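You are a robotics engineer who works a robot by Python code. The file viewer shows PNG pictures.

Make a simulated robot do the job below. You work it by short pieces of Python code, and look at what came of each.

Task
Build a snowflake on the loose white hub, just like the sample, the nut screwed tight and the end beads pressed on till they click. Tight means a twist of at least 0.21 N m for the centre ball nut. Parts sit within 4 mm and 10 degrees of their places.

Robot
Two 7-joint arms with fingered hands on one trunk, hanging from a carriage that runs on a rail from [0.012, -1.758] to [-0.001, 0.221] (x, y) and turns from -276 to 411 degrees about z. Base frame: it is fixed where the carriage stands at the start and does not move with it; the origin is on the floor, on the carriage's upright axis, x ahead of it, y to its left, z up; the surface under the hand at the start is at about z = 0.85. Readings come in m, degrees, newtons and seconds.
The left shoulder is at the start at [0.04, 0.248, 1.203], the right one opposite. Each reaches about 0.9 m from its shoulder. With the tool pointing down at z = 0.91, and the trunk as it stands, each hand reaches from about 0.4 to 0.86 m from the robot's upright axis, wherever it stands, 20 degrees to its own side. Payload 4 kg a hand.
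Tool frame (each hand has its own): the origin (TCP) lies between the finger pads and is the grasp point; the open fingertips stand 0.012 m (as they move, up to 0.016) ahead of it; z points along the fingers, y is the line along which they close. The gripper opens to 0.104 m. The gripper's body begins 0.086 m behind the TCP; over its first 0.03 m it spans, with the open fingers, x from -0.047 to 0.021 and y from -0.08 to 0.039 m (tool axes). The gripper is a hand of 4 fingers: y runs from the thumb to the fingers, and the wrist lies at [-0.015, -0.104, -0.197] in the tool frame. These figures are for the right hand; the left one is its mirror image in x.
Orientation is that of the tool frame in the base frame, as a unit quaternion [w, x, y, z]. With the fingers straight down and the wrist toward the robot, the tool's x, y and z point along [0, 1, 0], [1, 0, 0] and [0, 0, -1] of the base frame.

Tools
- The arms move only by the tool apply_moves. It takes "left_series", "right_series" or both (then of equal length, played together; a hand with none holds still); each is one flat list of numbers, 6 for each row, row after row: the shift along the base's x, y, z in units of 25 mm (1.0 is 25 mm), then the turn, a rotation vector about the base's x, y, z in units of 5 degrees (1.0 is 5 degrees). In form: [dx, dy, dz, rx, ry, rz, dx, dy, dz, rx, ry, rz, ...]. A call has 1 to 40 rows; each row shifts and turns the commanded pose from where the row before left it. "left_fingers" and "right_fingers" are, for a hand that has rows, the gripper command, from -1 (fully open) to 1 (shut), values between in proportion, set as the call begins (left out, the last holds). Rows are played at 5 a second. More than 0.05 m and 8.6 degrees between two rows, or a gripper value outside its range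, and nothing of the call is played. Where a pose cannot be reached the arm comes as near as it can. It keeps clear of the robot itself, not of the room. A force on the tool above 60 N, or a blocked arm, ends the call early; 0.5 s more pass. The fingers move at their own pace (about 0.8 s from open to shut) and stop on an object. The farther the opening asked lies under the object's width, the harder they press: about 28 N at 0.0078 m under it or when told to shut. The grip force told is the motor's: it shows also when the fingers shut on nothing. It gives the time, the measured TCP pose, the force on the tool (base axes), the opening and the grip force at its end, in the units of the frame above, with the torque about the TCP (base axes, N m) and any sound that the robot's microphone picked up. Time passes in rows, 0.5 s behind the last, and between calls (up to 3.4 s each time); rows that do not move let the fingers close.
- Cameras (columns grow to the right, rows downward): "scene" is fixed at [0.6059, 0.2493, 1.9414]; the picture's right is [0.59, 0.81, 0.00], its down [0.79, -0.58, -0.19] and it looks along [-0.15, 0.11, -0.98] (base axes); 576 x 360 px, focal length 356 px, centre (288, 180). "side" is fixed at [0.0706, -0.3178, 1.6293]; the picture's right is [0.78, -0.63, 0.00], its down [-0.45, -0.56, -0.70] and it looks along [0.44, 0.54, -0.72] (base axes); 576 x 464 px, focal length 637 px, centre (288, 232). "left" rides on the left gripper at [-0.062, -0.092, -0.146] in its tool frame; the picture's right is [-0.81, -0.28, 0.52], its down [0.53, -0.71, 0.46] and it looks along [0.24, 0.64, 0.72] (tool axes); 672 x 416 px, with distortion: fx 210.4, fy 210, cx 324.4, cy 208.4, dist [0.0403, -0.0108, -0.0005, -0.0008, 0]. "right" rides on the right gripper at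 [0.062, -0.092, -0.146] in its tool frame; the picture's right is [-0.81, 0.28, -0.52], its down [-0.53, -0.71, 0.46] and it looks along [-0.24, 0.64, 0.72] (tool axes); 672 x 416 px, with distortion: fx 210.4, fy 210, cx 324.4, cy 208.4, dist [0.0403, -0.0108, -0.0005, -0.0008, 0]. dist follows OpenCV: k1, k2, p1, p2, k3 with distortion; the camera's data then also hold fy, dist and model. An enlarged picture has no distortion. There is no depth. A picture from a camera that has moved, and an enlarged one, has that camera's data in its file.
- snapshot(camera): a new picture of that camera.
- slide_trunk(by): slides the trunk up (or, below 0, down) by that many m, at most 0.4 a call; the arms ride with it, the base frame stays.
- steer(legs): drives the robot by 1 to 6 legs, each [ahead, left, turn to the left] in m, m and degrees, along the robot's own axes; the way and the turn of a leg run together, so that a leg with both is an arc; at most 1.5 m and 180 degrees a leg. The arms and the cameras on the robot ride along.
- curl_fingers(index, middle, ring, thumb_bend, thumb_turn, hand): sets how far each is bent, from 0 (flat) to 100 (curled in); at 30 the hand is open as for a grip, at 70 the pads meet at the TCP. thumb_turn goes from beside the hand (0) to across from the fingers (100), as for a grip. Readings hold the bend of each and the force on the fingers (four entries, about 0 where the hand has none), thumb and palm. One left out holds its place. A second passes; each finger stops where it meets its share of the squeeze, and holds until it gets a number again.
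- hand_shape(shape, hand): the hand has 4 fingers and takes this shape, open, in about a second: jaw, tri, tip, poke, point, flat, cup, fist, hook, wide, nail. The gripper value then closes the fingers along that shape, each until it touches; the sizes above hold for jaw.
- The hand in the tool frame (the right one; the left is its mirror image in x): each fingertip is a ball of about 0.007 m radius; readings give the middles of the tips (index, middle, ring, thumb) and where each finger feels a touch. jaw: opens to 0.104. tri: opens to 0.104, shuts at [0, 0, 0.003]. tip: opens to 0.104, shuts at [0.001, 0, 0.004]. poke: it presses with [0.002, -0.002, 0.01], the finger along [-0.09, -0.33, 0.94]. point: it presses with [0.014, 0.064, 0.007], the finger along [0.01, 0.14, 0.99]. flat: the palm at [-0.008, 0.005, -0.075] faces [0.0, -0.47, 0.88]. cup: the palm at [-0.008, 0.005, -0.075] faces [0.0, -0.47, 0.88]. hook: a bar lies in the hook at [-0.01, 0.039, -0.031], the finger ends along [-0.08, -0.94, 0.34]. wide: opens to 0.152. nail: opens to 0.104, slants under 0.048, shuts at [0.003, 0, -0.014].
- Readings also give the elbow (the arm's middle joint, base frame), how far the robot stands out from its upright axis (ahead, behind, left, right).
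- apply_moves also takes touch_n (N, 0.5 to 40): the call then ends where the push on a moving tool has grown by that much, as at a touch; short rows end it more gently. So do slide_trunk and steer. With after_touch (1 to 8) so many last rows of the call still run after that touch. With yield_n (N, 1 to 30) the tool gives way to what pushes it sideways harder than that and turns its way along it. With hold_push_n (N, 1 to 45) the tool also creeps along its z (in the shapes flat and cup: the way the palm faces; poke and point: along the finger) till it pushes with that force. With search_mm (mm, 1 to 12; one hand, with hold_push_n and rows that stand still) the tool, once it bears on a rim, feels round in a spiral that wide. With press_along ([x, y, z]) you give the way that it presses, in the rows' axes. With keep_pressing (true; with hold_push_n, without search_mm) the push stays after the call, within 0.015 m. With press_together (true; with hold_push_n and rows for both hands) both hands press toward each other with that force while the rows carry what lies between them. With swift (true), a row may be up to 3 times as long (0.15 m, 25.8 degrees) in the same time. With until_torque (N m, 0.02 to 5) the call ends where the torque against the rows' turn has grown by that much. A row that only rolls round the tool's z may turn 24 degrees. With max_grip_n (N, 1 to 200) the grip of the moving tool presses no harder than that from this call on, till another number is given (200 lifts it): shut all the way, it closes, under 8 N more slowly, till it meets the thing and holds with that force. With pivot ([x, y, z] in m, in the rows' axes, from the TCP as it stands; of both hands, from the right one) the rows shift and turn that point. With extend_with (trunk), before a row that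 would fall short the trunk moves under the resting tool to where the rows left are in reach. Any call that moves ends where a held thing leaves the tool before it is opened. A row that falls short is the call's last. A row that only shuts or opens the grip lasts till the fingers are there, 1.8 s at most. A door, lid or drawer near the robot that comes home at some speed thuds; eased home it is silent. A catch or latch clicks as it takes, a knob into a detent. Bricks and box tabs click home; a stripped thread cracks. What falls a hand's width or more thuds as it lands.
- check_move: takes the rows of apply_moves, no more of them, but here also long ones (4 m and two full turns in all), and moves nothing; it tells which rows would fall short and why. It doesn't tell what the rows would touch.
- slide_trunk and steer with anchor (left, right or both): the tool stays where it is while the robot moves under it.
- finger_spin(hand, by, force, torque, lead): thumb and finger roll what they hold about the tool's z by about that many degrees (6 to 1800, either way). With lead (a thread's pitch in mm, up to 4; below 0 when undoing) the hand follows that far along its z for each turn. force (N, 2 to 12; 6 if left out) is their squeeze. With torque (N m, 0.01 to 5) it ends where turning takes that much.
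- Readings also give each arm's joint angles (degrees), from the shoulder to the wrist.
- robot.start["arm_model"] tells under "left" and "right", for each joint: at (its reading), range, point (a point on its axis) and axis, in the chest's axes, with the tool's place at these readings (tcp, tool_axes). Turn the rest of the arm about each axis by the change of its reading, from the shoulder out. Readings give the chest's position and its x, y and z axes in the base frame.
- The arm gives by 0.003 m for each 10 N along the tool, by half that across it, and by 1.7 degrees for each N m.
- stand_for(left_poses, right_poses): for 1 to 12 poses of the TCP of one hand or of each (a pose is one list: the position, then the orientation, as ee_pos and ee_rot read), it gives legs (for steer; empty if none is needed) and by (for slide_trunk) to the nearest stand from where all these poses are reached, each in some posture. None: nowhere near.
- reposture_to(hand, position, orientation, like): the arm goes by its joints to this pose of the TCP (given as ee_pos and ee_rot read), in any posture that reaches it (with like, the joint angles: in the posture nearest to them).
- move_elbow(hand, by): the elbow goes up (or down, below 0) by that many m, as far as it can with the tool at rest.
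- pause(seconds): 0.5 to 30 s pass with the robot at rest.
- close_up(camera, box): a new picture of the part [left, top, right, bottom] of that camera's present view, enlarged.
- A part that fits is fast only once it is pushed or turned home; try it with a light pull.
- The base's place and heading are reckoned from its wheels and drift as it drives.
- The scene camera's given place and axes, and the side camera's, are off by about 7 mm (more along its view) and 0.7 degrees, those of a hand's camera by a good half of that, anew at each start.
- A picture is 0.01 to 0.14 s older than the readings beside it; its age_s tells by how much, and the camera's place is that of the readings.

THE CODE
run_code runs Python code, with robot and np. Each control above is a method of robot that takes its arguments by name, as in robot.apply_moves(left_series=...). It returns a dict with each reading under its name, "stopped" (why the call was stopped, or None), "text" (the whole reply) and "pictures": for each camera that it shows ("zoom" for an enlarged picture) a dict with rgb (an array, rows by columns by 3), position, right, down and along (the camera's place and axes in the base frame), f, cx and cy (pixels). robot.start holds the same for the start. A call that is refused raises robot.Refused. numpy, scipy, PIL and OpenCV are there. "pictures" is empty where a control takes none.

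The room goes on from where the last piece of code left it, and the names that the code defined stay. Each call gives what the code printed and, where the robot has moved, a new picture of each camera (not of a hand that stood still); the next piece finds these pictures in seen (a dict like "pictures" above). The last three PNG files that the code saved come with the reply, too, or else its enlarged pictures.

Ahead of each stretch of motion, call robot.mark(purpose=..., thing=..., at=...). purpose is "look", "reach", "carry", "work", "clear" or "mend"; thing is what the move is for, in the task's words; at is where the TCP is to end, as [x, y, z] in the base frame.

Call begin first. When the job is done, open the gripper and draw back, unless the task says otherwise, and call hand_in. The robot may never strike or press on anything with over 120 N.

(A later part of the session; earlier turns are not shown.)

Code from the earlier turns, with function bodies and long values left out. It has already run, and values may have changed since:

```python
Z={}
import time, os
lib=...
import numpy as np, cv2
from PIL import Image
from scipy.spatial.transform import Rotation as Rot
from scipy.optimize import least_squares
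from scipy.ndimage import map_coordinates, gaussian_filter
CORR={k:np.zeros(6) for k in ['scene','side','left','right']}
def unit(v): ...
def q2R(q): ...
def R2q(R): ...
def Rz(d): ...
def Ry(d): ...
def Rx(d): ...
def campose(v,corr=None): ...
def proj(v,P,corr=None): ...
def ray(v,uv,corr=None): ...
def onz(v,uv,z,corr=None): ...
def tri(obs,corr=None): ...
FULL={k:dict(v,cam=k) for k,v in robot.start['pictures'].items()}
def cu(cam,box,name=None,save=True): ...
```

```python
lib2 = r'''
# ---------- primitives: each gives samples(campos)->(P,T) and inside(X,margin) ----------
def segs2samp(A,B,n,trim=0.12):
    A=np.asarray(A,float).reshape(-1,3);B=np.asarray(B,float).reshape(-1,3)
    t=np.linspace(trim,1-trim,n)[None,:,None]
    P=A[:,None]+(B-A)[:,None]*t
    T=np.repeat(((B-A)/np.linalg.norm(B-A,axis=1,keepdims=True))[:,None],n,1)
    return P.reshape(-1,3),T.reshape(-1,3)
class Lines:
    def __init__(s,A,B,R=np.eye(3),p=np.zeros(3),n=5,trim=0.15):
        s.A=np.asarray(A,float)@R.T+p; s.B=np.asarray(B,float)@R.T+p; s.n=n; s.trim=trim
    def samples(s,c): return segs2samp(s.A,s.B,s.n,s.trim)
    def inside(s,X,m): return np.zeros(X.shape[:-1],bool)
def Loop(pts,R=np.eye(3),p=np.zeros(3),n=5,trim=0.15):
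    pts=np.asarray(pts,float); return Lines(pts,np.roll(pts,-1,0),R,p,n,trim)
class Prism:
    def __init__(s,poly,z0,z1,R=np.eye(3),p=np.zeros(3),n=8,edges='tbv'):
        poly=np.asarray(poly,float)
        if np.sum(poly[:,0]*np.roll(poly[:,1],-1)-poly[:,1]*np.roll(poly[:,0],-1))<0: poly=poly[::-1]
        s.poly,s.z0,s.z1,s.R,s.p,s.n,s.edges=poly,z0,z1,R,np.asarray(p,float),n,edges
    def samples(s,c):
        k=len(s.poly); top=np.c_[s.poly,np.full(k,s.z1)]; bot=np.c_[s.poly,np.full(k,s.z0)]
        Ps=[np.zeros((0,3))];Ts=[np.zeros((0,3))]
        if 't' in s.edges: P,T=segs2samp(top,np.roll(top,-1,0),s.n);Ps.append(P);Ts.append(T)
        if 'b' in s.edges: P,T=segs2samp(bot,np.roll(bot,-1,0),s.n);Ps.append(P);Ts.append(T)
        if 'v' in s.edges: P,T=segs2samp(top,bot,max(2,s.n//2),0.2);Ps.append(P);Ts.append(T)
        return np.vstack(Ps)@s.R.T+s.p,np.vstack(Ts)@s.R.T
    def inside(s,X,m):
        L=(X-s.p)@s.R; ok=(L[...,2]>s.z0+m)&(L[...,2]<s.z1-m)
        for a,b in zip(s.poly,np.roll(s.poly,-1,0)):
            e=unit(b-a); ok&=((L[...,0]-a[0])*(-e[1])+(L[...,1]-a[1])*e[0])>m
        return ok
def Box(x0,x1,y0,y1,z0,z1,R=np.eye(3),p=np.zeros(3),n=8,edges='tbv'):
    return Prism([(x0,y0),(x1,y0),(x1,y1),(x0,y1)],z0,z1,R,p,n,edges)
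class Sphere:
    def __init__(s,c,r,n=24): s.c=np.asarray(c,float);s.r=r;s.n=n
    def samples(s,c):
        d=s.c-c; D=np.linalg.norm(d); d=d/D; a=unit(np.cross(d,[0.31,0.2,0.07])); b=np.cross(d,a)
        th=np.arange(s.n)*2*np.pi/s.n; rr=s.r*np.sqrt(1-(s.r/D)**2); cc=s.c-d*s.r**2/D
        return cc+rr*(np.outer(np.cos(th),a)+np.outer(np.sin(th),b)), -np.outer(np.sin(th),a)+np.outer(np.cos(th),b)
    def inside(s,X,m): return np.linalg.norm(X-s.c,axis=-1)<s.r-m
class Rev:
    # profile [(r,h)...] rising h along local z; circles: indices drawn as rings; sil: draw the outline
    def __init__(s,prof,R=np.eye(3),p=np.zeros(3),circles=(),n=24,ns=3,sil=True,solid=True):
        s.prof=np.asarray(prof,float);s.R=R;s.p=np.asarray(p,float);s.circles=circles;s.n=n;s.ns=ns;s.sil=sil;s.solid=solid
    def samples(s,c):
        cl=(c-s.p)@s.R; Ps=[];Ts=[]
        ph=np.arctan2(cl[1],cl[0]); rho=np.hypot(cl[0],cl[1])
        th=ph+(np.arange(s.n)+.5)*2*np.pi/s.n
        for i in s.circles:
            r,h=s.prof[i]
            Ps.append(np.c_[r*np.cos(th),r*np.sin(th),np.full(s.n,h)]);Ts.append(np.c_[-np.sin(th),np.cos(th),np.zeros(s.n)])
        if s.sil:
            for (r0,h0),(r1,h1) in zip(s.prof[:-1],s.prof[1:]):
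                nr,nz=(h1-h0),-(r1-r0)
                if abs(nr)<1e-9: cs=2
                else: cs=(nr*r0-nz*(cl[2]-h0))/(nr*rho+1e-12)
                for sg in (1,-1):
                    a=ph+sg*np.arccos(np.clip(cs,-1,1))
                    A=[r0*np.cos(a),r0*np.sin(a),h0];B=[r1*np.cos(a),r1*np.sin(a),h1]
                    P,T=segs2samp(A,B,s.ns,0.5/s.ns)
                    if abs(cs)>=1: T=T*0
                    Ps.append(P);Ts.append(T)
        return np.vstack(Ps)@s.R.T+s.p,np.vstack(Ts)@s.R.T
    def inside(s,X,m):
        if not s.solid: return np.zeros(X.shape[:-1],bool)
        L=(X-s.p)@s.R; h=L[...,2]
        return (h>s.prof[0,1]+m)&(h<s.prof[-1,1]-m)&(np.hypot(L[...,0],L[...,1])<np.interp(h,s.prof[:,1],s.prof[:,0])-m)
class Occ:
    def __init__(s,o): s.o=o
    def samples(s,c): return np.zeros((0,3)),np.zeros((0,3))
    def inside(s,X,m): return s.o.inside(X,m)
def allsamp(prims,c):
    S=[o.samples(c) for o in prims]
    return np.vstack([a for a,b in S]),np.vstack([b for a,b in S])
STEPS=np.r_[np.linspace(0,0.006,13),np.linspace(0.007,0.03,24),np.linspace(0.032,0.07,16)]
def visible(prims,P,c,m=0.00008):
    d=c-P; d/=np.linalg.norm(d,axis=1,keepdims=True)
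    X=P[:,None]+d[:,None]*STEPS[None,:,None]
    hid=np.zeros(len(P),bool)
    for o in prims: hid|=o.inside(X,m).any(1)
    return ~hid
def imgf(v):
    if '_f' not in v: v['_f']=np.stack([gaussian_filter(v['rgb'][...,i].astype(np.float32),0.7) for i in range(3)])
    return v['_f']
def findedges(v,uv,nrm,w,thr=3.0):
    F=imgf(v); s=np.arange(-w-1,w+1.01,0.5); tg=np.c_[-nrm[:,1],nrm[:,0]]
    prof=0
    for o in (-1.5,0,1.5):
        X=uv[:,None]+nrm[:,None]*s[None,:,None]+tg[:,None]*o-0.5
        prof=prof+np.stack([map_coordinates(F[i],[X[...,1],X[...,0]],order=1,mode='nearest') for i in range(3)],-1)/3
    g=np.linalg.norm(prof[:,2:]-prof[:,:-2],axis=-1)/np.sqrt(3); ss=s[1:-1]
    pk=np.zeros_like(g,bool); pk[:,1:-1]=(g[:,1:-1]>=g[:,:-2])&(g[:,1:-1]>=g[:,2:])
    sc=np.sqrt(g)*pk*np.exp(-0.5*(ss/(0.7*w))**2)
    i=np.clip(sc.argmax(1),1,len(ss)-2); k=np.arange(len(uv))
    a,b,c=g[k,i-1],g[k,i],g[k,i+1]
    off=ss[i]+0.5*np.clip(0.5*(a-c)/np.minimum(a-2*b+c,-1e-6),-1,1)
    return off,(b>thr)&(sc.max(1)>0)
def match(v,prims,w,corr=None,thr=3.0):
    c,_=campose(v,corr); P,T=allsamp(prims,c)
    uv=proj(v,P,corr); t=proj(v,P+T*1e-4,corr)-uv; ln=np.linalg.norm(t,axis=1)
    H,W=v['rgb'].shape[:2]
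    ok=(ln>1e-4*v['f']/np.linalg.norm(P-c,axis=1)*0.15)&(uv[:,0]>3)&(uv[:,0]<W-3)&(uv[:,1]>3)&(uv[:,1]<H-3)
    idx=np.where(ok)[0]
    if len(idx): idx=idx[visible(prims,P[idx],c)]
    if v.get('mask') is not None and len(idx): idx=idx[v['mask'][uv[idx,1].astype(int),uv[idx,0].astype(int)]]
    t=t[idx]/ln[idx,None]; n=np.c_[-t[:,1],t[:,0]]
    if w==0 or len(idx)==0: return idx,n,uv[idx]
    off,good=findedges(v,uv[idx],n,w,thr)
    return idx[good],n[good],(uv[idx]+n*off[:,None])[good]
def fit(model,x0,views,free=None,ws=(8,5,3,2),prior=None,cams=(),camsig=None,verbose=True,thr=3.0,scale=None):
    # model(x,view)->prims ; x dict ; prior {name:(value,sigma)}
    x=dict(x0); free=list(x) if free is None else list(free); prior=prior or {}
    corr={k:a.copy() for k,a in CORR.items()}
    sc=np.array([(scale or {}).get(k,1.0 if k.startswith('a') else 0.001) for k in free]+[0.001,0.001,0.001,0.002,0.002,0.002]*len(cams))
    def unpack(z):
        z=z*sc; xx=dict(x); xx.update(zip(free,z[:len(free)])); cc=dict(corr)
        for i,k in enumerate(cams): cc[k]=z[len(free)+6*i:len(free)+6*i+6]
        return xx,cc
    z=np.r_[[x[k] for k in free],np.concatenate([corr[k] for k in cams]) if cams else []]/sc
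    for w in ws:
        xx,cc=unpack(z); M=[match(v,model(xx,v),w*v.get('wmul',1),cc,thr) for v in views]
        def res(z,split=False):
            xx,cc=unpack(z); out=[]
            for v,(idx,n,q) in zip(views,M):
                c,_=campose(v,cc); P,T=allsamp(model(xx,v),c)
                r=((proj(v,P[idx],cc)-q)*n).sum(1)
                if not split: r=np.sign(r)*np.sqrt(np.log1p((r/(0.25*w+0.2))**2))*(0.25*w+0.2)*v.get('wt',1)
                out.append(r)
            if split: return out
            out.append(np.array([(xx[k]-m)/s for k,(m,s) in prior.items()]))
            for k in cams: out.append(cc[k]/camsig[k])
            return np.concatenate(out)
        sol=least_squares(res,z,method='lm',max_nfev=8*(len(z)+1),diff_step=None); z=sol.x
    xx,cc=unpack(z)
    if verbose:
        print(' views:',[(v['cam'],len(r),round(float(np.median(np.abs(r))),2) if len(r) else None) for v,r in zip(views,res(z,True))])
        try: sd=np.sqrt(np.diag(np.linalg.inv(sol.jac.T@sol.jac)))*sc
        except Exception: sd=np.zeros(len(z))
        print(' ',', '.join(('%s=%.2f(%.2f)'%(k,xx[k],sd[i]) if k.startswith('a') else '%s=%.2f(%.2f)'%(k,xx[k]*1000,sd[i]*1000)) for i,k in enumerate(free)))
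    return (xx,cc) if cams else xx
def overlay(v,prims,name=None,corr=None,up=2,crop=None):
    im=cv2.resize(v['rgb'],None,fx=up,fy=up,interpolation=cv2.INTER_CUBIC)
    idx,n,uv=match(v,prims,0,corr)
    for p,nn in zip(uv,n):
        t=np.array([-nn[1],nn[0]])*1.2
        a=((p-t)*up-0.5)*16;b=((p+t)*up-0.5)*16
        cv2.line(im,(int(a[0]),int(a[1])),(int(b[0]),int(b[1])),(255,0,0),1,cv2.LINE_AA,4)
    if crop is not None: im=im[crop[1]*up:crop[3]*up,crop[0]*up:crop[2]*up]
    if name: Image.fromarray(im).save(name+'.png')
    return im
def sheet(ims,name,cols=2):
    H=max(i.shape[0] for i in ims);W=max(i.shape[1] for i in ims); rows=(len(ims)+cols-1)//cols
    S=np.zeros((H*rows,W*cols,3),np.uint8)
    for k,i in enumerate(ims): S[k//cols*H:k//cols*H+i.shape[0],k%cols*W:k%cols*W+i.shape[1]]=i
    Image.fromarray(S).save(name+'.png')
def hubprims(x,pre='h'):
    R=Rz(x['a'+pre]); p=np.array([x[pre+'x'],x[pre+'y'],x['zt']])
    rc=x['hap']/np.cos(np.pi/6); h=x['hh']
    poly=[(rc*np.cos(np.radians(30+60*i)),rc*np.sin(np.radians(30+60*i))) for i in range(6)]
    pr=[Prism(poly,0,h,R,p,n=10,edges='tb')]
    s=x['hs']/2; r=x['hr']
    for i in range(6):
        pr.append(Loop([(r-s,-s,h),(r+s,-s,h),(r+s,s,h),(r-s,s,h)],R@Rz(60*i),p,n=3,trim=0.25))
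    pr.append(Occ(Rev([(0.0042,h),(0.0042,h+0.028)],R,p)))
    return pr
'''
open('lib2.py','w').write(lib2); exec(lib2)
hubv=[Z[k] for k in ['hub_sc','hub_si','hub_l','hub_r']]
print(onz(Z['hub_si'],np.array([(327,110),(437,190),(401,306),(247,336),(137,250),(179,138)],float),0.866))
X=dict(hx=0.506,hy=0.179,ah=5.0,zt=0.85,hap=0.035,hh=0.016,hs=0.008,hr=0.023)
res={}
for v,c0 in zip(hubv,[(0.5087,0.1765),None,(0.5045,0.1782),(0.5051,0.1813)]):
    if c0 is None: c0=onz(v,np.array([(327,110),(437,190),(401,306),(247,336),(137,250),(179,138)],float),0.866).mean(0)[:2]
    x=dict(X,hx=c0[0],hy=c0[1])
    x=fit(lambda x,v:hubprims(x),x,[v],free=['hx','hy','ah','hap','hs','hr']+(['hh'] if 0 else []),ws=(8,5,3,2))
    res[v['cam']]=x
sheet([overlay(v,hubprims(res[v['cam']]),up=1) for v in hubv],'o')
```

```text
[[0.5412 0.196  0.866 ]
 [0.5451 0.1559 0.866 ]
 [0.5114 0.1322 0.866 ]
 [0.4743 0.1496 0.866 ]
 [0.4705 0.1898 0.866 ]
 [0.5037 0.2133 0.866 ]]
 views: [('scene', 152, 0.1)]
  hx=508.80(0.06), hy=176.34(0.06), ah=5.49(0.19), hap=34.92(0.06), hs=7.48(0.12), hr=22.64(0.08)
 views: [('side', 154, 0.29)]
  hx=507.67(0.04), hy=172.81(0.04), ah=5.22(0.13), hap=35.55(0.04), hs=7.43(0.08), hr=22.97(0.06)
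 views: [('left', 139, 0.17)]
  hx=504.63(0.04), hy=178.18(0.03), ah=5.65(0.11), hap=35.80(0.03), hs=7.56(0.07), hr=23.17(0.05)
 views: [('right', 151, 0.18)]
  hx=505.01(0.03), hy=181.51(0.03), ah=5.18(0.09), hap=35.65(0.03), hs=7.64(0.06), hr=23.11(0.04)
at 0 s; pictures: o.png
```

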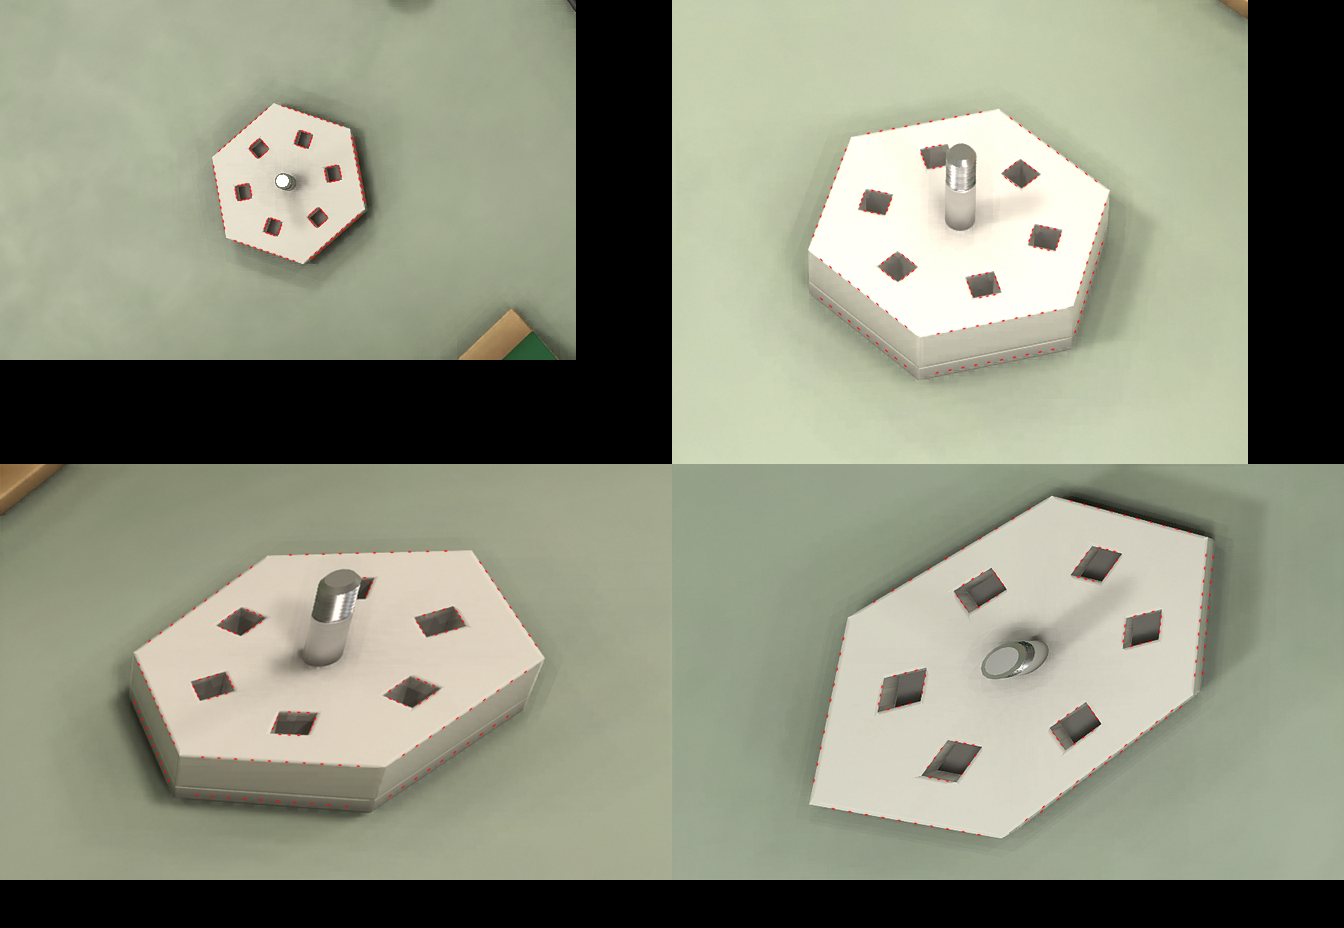

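```python
for k in list(Z):
    if 'cam' not in Z[k]:
        pos=Z[k]['position']
        Z[k]['cam']=[c for c in FULL if np.linalg.norm(FULL[c]['position']-pos)<0.01][0]
balls_sc=[(138,235),(202,212),(267,188),(331,166),(394,143),(458,120)]
balls_si=[(376,335),(337,279),(299,225),(262,174),(227,125),(194,77)]
balls_r=[(393,311),(341,259),(287,207),(234,154),(180,100),(124,47)]
balls_l=[(490,118),(402,161),(319,201),(241,238),(168,273),(98,305)]
for i in range(6):
    print(tri([(Z['rack_sc'],balls_sc[i]),(Z['rack_si'],balls_si[i]),(Z['rack_r'],balls_r[i]),(Z['rack_l'],balls_l[i])]))
print('stem0',onz(Z['rack_sc'],np.array([(118,178),(138,235),(160,294),(167,314)],float),0.872))
print('rack',onz(Z['rack_sc'],np.array([(58,169),(78,221),(101,289),(106,301),(522,151),(490,74),(470,25)],float),0.868))
Vs=[(246,257),(203,196),(311,212),(266,152),(376,167),(331,107)]
print('V',onz(Z['tray2'],np.array(Vs,float),0.865))
print('beads',onz(Z['tray2'],np.array([(36,213),(184,135),(216,114),(211,55),(278,72),(313,36)],float),0.862))
print('nut',onz(Z['tray2'],np.array([(102,238)],float),0.862))
print('tray',onz(Z['tray2'],np.array([(110,154),(247,345),(458,196),(320,10)],float),0.858))
print('washer',onz(Z['a9'],np.array([(295,217),(133,200),(457,240)],float),0.857))
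print('table edge',onz(FULL['side'],np.array([(72,172),(331,463),(316,59)],float),0.85))
print('sample base',onz(FULL['side'],np.array([(339,223),(481,313),(522,268)],float),0.852))
print('sample base sc',onz(FULL['scene'],np.array([(286,259),(222,321),(335,313)],float),0.852))
print('sample top',tri([(FULL['side'],(415,49)),(FULL['right'],(191,83)),(FULL['scene'],(333,313))]))
print('sample nut',tri([(FULL['side'],(440,168)),(FULL['right'],(246,232)),(FULL['scene'],(260,315))]))
```

```text
(array([0.7234, 0.371 , 0.8712]), [0.003581878877648626, 0.00537605023320436, 0.004933423749207206, 0.002974715267245979])
(array([0.7352, 0.4091, 0.8712]), [0.004243937276108537, 0.005699575465933014, 0.005027620316523136, 0.003758542310053646])
(array([0.7467, 0.4475, 0.8713]), [0.004286515870339998, 0.006201838982368705, 0.004935888487456393, 0.004220860085861505])
(array([0.7585, 0.4856, 0.8713]), [0.0046596086640882835, 0.006168785991202789, 0.0050362726231609495, 0.004827059730699106])
(array([0.7699, 0.5235, 0.8717]), [0.005032668498426102, 0.00651742307115137, 0.00537164080919349, 0.0054051972867683856])
(array([0.7813, 0.5613, 0.8723]), [0.004799775617627689, 0.007106314725264135, 0.00507376713925393, 0.00589715446982722])
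stem0 [[0.6892 0.3783 0.872 ]
 [0.7213 0.3679 0.872 ]
 [0.7545 0.3579 0.872 ]
 [0.7655 0.3544 0.872 ]]
rack [[0.6651 0.3539 0.868 ]
 [0.6952 0.3454 0.868 ]
 [0.733  0.3329 0.868 ]
 [0.74   0.3312 0.868 ]
 [0.815  0.5767 0.868 ]
 [0.7701 0.5902 0.868 ]
 [0.7413 0.5991 0.868 ]]
V [[0.5623 0.4007 0.865 ]
 [0.4801 0.4031 0.865 ]
 [0.5648 0.4889 0.865 ]
 [0.4815 0.4899 0.865 ]
 [0.5674 0.5786 0.865 ]
 [0.4833 0.5807 0.865 ]]
beads [[0.386  0.2427 0.862 ]
 [0.4111 0.4279 0.862 ]
 [0.4128 0.4716 0.862 ]
 [0.3536 0.5086 0.862 ]
 [0.4149 0.5582 0.862 ]
 [0.4044 0.6169 0.862 ]]
nut [[0.4518 0.2855 0.862 ]]
tray [[0.379  0.3482 0.858 ]
 [0.639  0.3448 0.858 ]
 [0.6469 0.634  0.858 ]
 [0.3834 0.6442 0.858 ]]
washer [[ 0.5634 -0.0856  0.857 ]
 [ 0.5433 -0.0646  0.857 ]
 [ 0.5824 -0.1073  0.857 ]]
table edge [[ 0.3308  0.6438  0.85  ]
 [ 0.3328 -0.0809  0.85  ]
 [ 0.9465  0.658   0.85  ]]
sample base [[ 0.6266  0.2275  0.852 ]
 [ 0.6639 -0.05    0.852 ]
 [ 0.7863 -0.0339  0.852 ]]
sample base sc [[ 0.6246  0.2283  0.852 ]
 [ 0.6572 -0.0244  0.852 ]
 [ 0.8324  0.2531  0.852 ]]
sample top (array([0.7754, 0.2474, 1.1238]), [0.004715973308884901, 0.0034439271233659336, 0.002421987890227282])
sample nut (array([0.6928, 0.1003, 1.0221]), [0.003619369429622026, 0.002814837766298829, 0.0010119912184650068])
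at 0 s; pictures: none, as the robot has not moved
```

```python
def look(cam,P,name=None,zoom=6.0,ref=None,save=False):
    # enlarged picture centred on the world point P
    v=ref if ref is not None else FULL[cam]
    H,W=v['rgb'].shape[:2]; uv=proj(v,np.asarray(P,float))
    w,h=W/zoom,H/zoom
    l=np.clip(uv[0]-w/2,0,W-w); t=np.clip(uv[1]-h/2,0,H-h)
    return cu(cam,[l,t,l+w,t+h],name,save)
V0=[(0.5623,0.4007),(0.4801,0.4031),(0.5648,0.4889),(0.4815,0.4899),(0.5674,0.5786),(0.4833,0.5807)]
B0=[(0.386,0.2427),(0.4111,0.4279),(0.4128,0.4716),(0.3536,0.5086),(0.4149,0.5582),(0.4044,0.6169)]
for c in ['scene','side','left']:
    for i,p in enumerate(V0): look(c,[p[0]+0.006,p[1],0.862],'V%d_%s'%(i,c))
    for i,p in enumerate(B0): look(c,[p[0],p[1],0.865],'B%d_%s'%(i,c))
    look(c,[0.4518,0.2855,0.86],'N_'+c)
for c in ['side','right']: look(c,[0.5634,-0.0856,0.855],'W_'+c)
for c in ['scene','side','left','right']:
    look(c,[0.735,0.409,0.872],'Ra_'+c); look(c,[0.77,0.5235,0.872],'Rb_'+c)
sheet([Z[k]['rgb'] for k in ['V1_scene','V1_side','V1_left','V3_left']],'o')
sheet([Z[k]['rgb'] for k in ['B0_side','B0_left','N_left','W_right']],'o2')
sheet([Z[k]['rgb'] for k in ['Ra_scene','Ra_side','Ra_left','Ra_right']],'o3')
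```

```text
at 0 s; pictures: o.png, o2.png, o3.png
```

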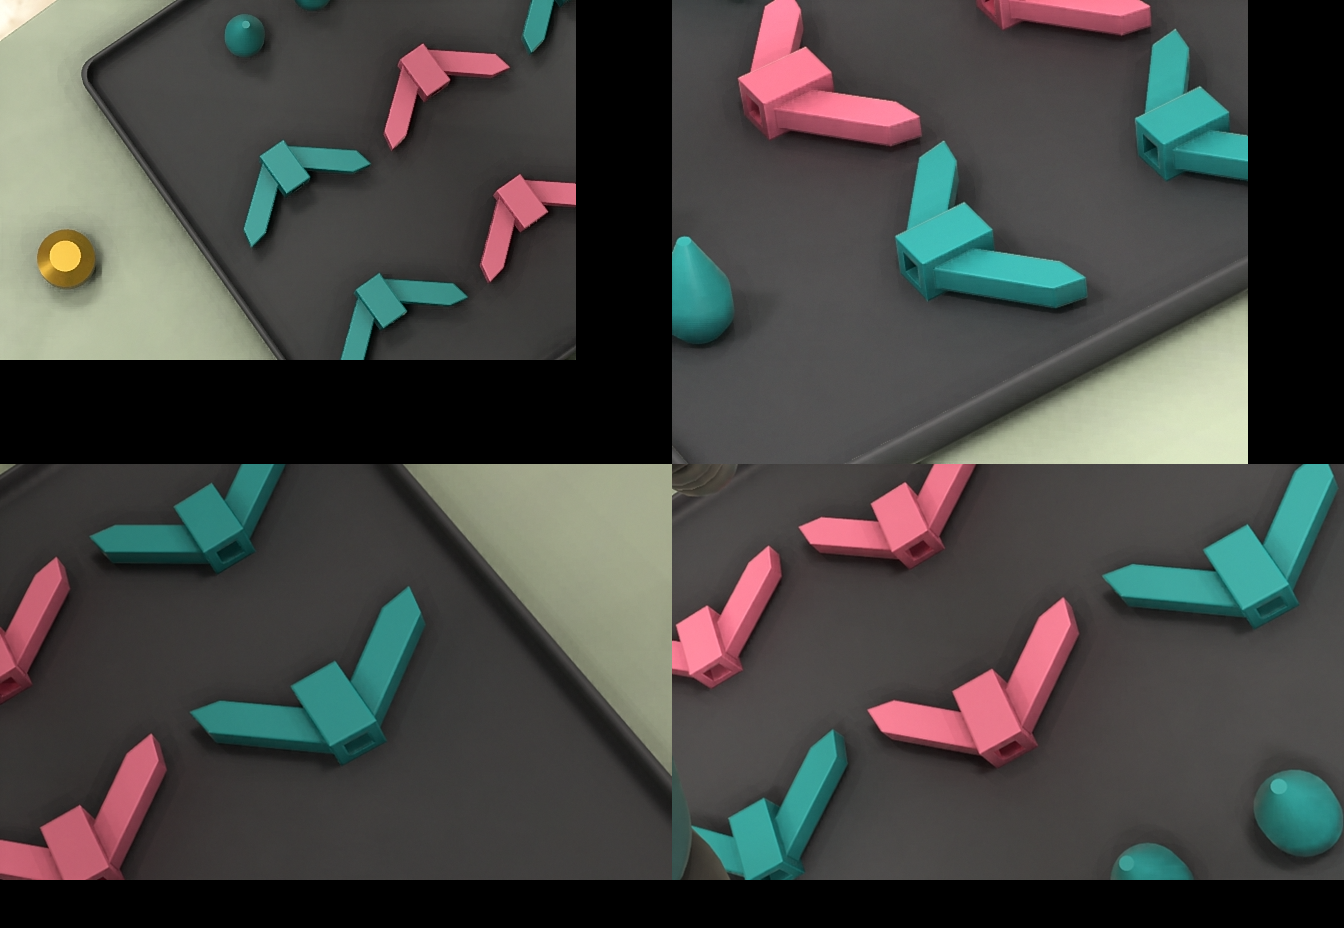

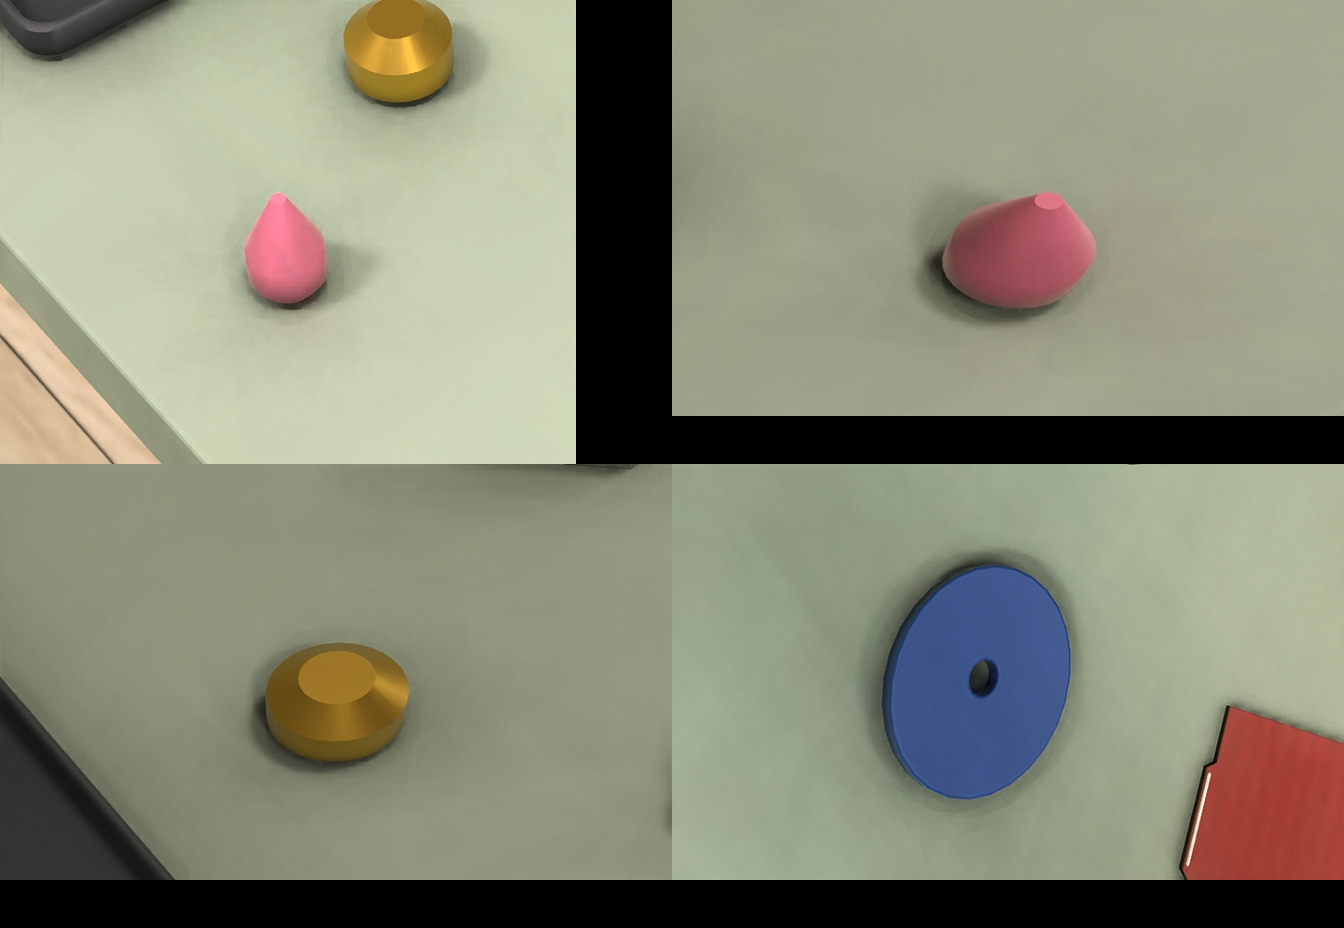

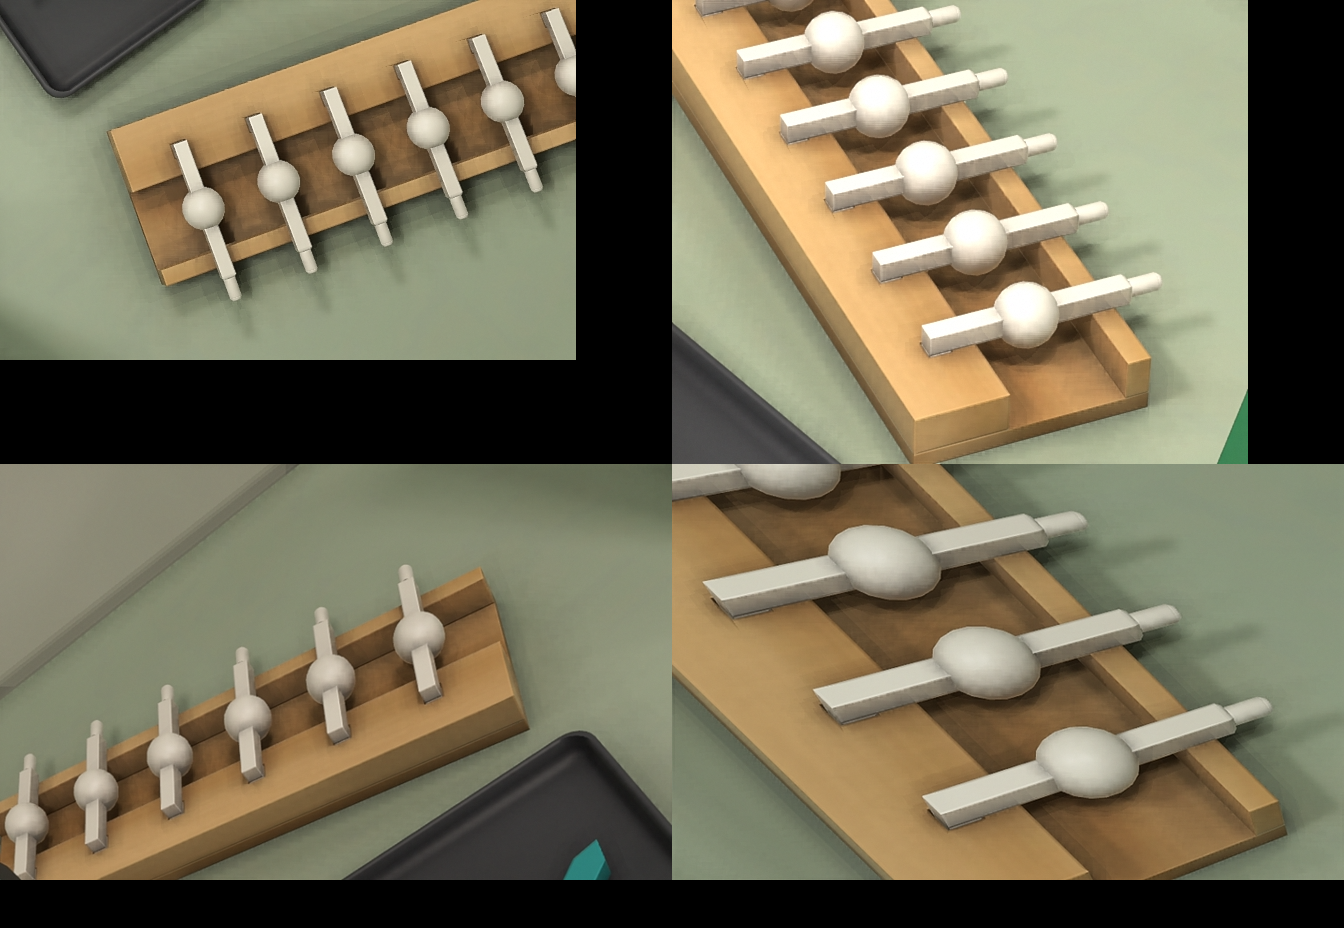

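```python
CS={'scene':np.array([.006,.006,.010,.010,.010,.010]),'side':np.array([.006,.006,.010,.010,.010,.010]),
    'left':np.array([.003,.003,.004,.005,.005,.005]),'right':np.array([.003,.003,.004,.005,.005,.005])}
pts=[]
for i in range(6):
    pts.append([(Z['rack_sc'],balls_sc[i]),(Z['rack_si'],balls_si[i]),(Z['rack_r'],balls_r[i]),(Z['rack_l'],balls_l[i])])
for i in range(6):
    o=[]
    for v in hubv:
        x=res[v['cam']]; a=np.radians(x['ah']+30+60*i); rc=x['hap']/np.cos(np.pi/6)
        o.append((v,proj(v,[x['hx']+rc*np.cos(a),x['hy']+rc*np.sin(a),0.866])))
    pts.append(o)
pts.append([(Z['V1_scene'],(65,256)),(Z['B0_side'],(396,17)),(Z['N_left'],(337,213))])
pts.append([(Z['V1_scene'],(246,24)),(Z['V1_side'],(12,240)),(Z['V3_left'],(607,322))])
pts.append([(Z['B0_side'],(278,199)),(Z['B0_left'],(377,201)),(Z['hub2'],(223,49))])
pts.append([(Z['V1_scene'],(370,162)),(Z['V1_side'],(272,141)),(Z['V1_left'],(191,249))])
pts.append([(Z['V1_scene'],(252,247)),(Z['V1_side'],(414,279)),(Z['V1_left'],(409,123))])
pts.append([(Z['V1_scene'],(509,67)),(Z['V3_left'],(196,246))][:2])
pts.append([(Z['a9'],(295,217)),(Z['W_right'],(311,214))])
pts.append([(Z['s2'],(258,228)),(Z['s1'],(343,259))])
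pts.append([(Z['s2'],(205,185)),(Z['s1'],(278,202))])
pts.append([(Z['s2'],(286,318)),(Z['s1'],(364,299))])
pts.append([(Z['s2'],(360,268)),(Z['s1'],(426,268))])
cams=['scene','side','left','right']
P0=np.array([tri(o)[0] for o in pts])
def r_(z):
    cc={k:z[6*i:6*i+6] for i,k in enumerate(cams)}; P=z[24:].reshape(-1,3); out=[]
    for o,X_ in zip(pts,P):
        for v,uv in o: out.append((proj(v,X_,cc)-np.array(uv))/1.0)
    for k in cams: out.append(cc[k]/CS[k])
    out.append((P[6:12,2]-P[6:12,2].mean())/0.0002); out.append((P[:6,2]-P[:6,2].mean())/0.0002)
    out.append([(P[0,2]-P[6,2]-0.003)/0.001])
    return np.concatenate(out)
sol=least_squares(r_,np.r_[np.zeros(24),P0.ravel()],loss='soft_l1',x_scale=0.001)
for i,k in enumerate(cams): CORR[k]=sol.x[6*i:6*i+6]; print(k,CORR[k])
print(sol.x[24:].reshape(-1,3)); print(np.round(sol.fun,1))
```

```text
scene [ 0.0021 -0.0011 -0.0135  0.0077 -0.0022  0.0028]
side [ 0.0022  0.0009  0.0033  0.0046 -0.0107  0.001 ]
left [ 0.0008 -0.0008  0.0011  0.0024  0.0029  0.0017]
right [-0.001   0.0006 -0.0022 -0.0012  0.0006 -0.0069]
[[ 0.7165  0.3721  0.8764]
 [ 0.7282  0.41    0.8764]
 [ 0.7398  0.4482  0.8764]
 [ 0.7516  0.4862  0.8764]
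 [ 0.7632  0.524   0.8764]
 [ 0.7749  0.5621  0.8764]
 [ 0.535   0.203   0.8705]
 [ 0.4979  0.22    0.8705]
 [ 0.4647  0.1963  0.8705]
 [ 0.4685  0.1557  0.8705]
 [ 0.5056  0.1387  0.8704]
 [ 0.5389  0.1623  0.8704]
 [ 0.4447  0.2899  0.8739]
 [ 0.4047  0.434   0.8909]
 [ 0.3779  0.2466  0.8867]
 [ 0.4978  0.4457  0.8682]
 [ 0.4969  0.3703  0.8673]
 [ 0.5001  0.5352  0.8681]
 [ 0.5578 -0.0775  0.8606]
 [ 0.6826  0.1031  1.0295]
 [ 0.6996  0.1569  1.0186]
 [ 0.6878  0.0752  0.9777]
 [ 0.7126  0.052   1.0181]]
[ 0.2 -0.1  0.2  0.2  0.5  0.2 -0.1  1.   0.5 -0.1 -0.1  0.2  0.1  0.3 -0.  -0.2 -0.1  0.4 -0.7  0.3  0.1 -0.2 -0.2 -0.2 -0.3 -0.3  0.3 -0.1 -0.2 -0.1 -0.
 -0.2 -0.  -0.1  0.4 -0.4 -0.5  0.7 -0.2 -0.3 -0.5  0.2 -0.2 -0.2  0.5 -0.6  0.1  0.8  0.3 -0.1  0.5  0.2 -0.  -0.2 -0.4  0.1  0.2 -0.2  0.5  0.6 -0.1 -0.2
 -0.3 -0.   0.1 -0.2 -0.   0.2 -0.  -0.1 -0.  -0.1 -0.1  0.  -0.4 -0.3  0.2  0.1  0.2 -0.1 -0.1  0.3 -0.1 -0.5  0.2  0.1  0.1  0.   0.1  0.2  0.2 -0.2  0.1
  0.1 -0.1  0.2 -0.1 -0.3  0.   0.1 -0.1 -0.1 -0.1  0.1 -0.   0.  -0.1 -0.   0.2 -0.2 -0.1  0.2 -1.4 -0.2  0.2  0.9 -0.9  0.2 -0.1 -0.4  0.1 -0.1  0.1 -0.1
  0.1  0.1  0.4 -0.4  0.3 -0.2 -0.3  0.1  0.5 -0.2 -0.2  0.1  0.3 -0.1  0.4 -0.1 -0.4  0.1  0.1 -0.  -0.1  0.1  0.4 -0.2 -0.5  0.3  0.4 -0.2 -1.4  0.8 -0.2
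  0.3  0.4  0.2  0.3  0.5 -1.1  0.1  0.3 -0.3  0.3  0.5  0.6  0.3 -0.3  0.2 -0.6 -0.2  0.1 -1.4  0.2  0.1  0.1 -0.1 -0.2 -0.1  0.2  0.1  0.  -0.2 -0.2  0.1
  2.9]
at 0 s; pictures: none, as the robot has not moved
```

```python
RXZ=np.array([[0,0,1.],[1,0,0],[0,1,0]])   # local z -> x
def stem_prims(x,R,p,peg=False):
    # origin: ball centre; x outward
    w=x['sw']/2; t=x['st']/2
    pr=[Box(-x['sin'],x['sout'],-w,w,-t,t,R,p,n=14),Sphere(p,x['sb'])]
    r=x['spr']
    pr.append(Rev([(r,x['sout']),(r,x['send']-r)],R@RXZ,p,ns=4))
    pr.append(Sphere(p+R@[x['send']-r,0,0],r,n=10))
    if peg: pr.append(Box(-x['sin'],-x['sin']+x['pw'],-x['pv']/2,x['pv']/2,-t-x['pl'],-t,R,p,n=6))
    return pr
def v_prims(x,R,p):
    # origin: sleeve centre; x outward
    l=x['vl']/2; w=x['vw']/2; h=x['vh']/2
    pr=[Box(-l,l,-w,w,-h,h,R,p,n=6)]
    s=x['vs']/2
    pr.append(Loop([(-l,-s,-s),(-l,s,-s),(-l,s,s),(-l,-s,s)],R,p,n=3,trim=0.25))
    pr.append(Loop([(l,-s,-s),(l,s,-s),(l,s,s),(l,-s,s)],R,p,n=3,trim=0.25))
    for sg in (1,-1):
        u=x['ww']/2
        poly=[(0.008,-u),(x['wl']-x['wt'],-u),(x['wl'],0),(x['wl']-x['wt'],u),(0.008,u)]
        o=Prism(poly,-x['wh']/2+x['wz'],x['wh']/2+x['wz'],R@Rz(sg*x['aw']),p+R@[x['w0'],0,0],n=6); pr.append(Wing(o))
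    return pr
class Wing:
    def __init__(s,o): s.o=o
    def samples(s,c):
        P,T=s.o.samples(c); L=(P-s.o.p)@s.o.R; T=T*(L[:,0]>0.0085)[:,None]; return P,T
    def inside(s,X,m): return s.o.inside(X,m)
def bead_prims(x,R,p):
    # origin: base centre; z toward the tip
    prof=[(x['br0'],0),(x['br1'],x['bh1']),(x['br2'],x['bh2']),(x['br3'],x['bh3']),(x['br4'],x['bh4'])]
    return [Rev(prof,R,p,circles=(0,1,2,3,4),n=20,ns=4)]
def nut_prims(x,R,p):
    return [Rev([(x['nr0'],0),(x['nr1'],x['nh1']),(x['nr1'],x['nh2']),(x['nr3'],x['nh3'])],R,p,circles=(1,2,3),n=28)]
def washer_prims(x,R,p):
    return [Rev([(x['wr'],0),(x['wr'],x['wth'])],R,p,circles=(0,1),n=48),Rev([(x['wi'],x['wth']),(x['wi'],x['wth']+1e-4)],R,p,circles=(0,),n=16,sil=False,solid=False)]
X.update(zt=0.8525,hh=0.018,hx=0.5018,hy=0.1793,ah=5.4,hap=0.0354,hs=0.0075,hr=0.023)
X.update(sw=0.006,st=0.006,sin=0.033,sout=0.035,send=0.047,sb=0.01,spr=0.0025,rx=0.7165,ry=0.3721,rz=0.8764,ar=-17.1,rd=0.04,pw=0.006,pv=0.006,pl=0.012)
def rackm(x,v):
    pr=[]
    for i in range(6): pr+=stem_prims(x,Rz(x['ar']),np.array([x['rx'],x['ry'],x['rz']])+Rz(x['ar'])@[0,x['rd']*i,0])
    return pr
rv=[Z['Ra_'+c] for c in cams]
X=fit(rackm,X,rv,free=['sw','st','sin','sout','send','sb','spr','rx','ry','rz','ar','rd'],ws=(5,3,2))
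sheet([overlay(v,rackm(X,v),up=1) for v in rv],'o')
print(onz(Z['V1_scene'],np.array([(260,155),(284,141),(310,178),(287,194),(370,162),(252,247),(355,150),(353,171),(300,147)],float),0.868))
```

```text
views: [('scene', 673, 0.25), ('side', 637, 0.47), ('left', 682, 0.4), ('right', 381, 0.48)]
  sw=7.02(0.04), st=6.00(0.06), sin=33.73(0.04), sout=34.71(0.05), send=46.43(0.08), sb=10.37(0.02), spr=2.87(0.04), rx=716.60(0.04), ry=372.35(0.03), rz=875.76(0.03), ar=-17.18(0.01), rd=39.79(0.01)
[[0.4607 0.4022 0.868 ]
 [0.4622 0.4167 0.868 ]
 [0.4857 0.4158 0.868 ]
 [0.4854 0.4012 0.868 ]
 [0.4974 0.4459 0.868 ]
 [0.4969 0.3702 0.868 ]
 [0.4877 0.4435 0.868 ]
 [0.496  0.4359 0.868 ]
 [0.4696 0.4214 0.868 ]]
at 0 s; pictures: o.png
```

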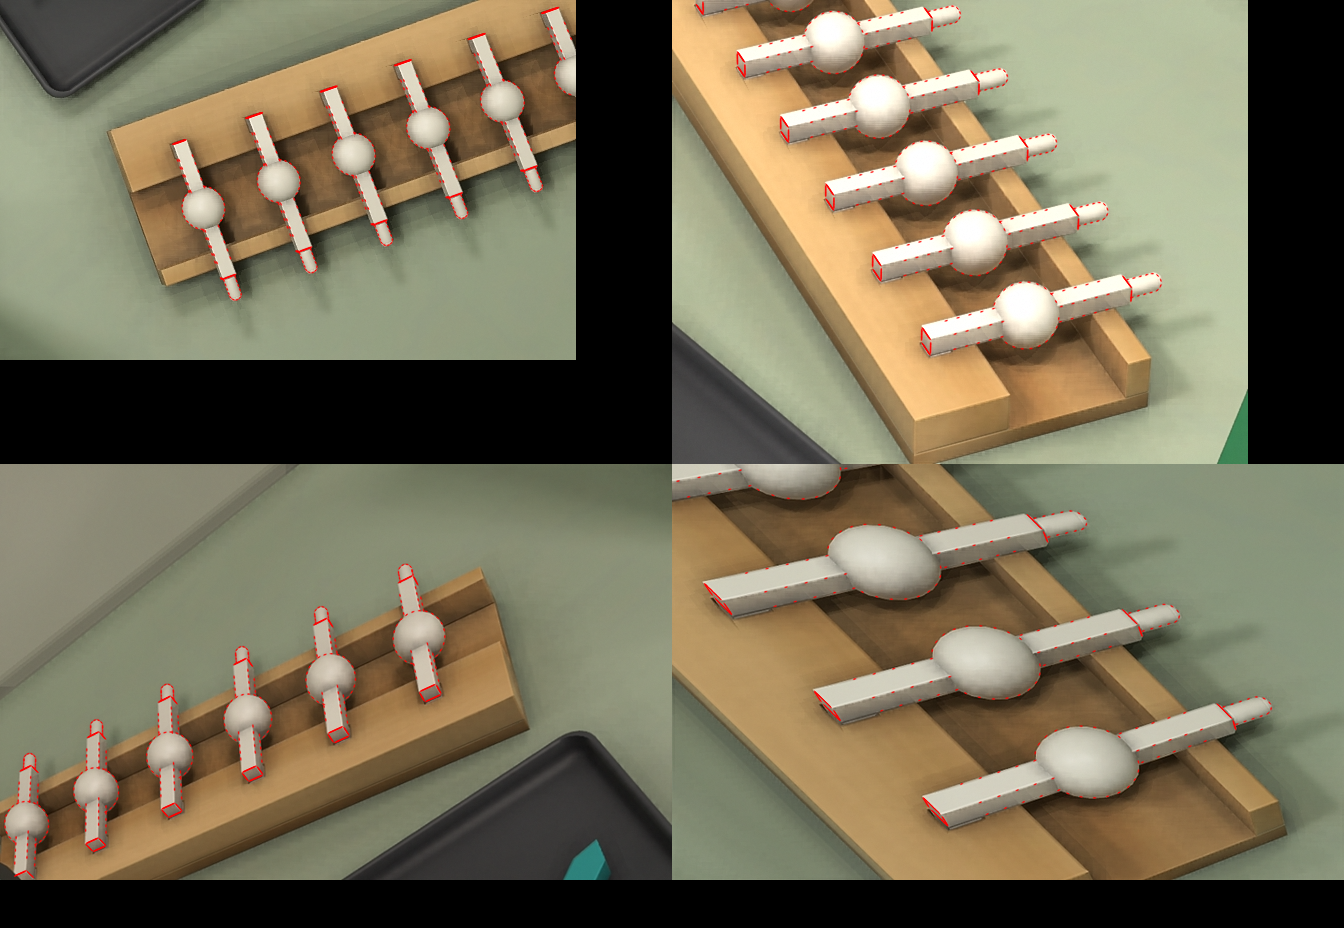

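```python
X.update(vl=0.024,vw=0.0145,vh=0.0145,vs=0.0076,ww=0.011,wl=0.049,wt=0.009,wh=0.008,wz=0.0,w0=-0.008,aw=50.0,vx=0.4735,vy=0.409,vz=0.862,av=-1.5)
vm=lambda x,v: v_prims(x,Rz(x['av']),np.array([x['vx'],x['vy'],x['vz']]))
vv=[Z['V1_scene'],Z['V1_side'],Z['V1_left']]
X=fit(vm,X,vv,free=['vx','vy','vz','av','aw','wl','w0'],ws=(8,6,4))
X=fit(vm,X,vv,free=['vl','vw','vh','vs','ww','wl','wt','wh','wz','w0','aw','vx','vy','vz','av'],ws=(5,3,2))
def crop_at(v,prims,P,s=110,up=3):
    uv=proj(v,P); H,W=v['rgb'].shape[:2]
    l=int(np.clip(uv[0]-s,0,W-2*s)); t=int(np.clip(uv[1]-s*0.75,0,H-1.5*s))
    return overlay(v,prims,up=up,crop=(l,t,l+2*s,t+int(1.5*s)))
sheet([crop_at(v,vm(X,v),[X['vx']+0.008,X['vy'],X['vz']],s=125,up=2) for v in vv],'o')
X.update(br0=0.006,br1=0.0105,bh1=0.009,br2=0.0095,bh2=0.017,br3=0.006,bh3=0.025,br4=0.002,bh4=0.034,bx=0.3779,by=0.2466,bz=0.8525)
bm=lambda x,v: bead_prims(x,np.eye(3),np.array([x['bx'],x['by'],x['bz']]))
bv=[Z['B0_scene'],Z['B0_side'],Z['B0_left']]
X.update(nr0=0.012,nr1=0.015,nh1=0.002,nh2=0.013,nr3=0.008,nh3=0.0215,nx=0.4447,ny=0.2899,nz=0.8525)
nm=lambda x,v: nut_prims(x,np.eye(3),np.array([x['nx'],x['ny'],x['nz']]))
nv=[Z['N_scene'],Z['N_side'],Z['N_left']]
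X.update(wr=0.0295,wth=0.008,wi=0.0047,wx=0.5578,wy=-0.0775)
wm=lambda x,v: washer_prims(x,np.eye(3),np.array([x['wx'],x['wy'],x['zt']]))
wv=[Z['W_side'],Z['W_right']]
X=fit(wm,X,wv,free=['wr','wth','wi','wx','wy','zt'],ws=(5,3,2))
sheet([crop_at(v,bm(X,v),[X['bx'],X['by'],0.868],s=90,up=2) for v in bv]+[crop_at(v,nm(X,v),[X['nx'],X['ny'],0.862],s=90,up=2) for v in nv],'o2',3)
sheet([crop_at(v,wm(X,v),[X['wx'],X['wy'],0.858],s=170,up=2) for v in wv],'o3')
```

```text
views: [('scene', 139, 0.53), ('side', 117, 0.38), ('left', 133, 0.47)]
  vx=473.68(0.05), vy=408.56(0.04), vz=864.19(0.07), av=-1.22(0.07), aw=50.25(0.17), wl=49.99(0.12), w0=-8.42(0.14)
 views: [('scene', 126, 0.41), ('side', 113, 0.24), ('left', 131, 0.25)]
  vl=23.95(0.10), vw=14.92(0.11), vh=14.40(0.24), vs=7.57(0.25), ww=11.02(0.09), wl=48.67(0.19), wt=6.86(0.23), wh=7.88(0.15), wz=-0.26(0.16), w0=-8.06(0.17), aw=50.74(0.20), vx=473.67(0.06), vy=408.59(0.04), vz=864.32(0.14), av=-1.23(0.09)
 views: [('side', 94, 0.21), ('right', 92, 0.3)]
  wr=28.67(0.03), wth=7.97(0.16), wi=4.52(0.05), wx=557.76(0.04), wy=-77.50(0.03), zt=852.91(0.14)
at 0 s; pictures: o.png, o2.png, o3.png
```

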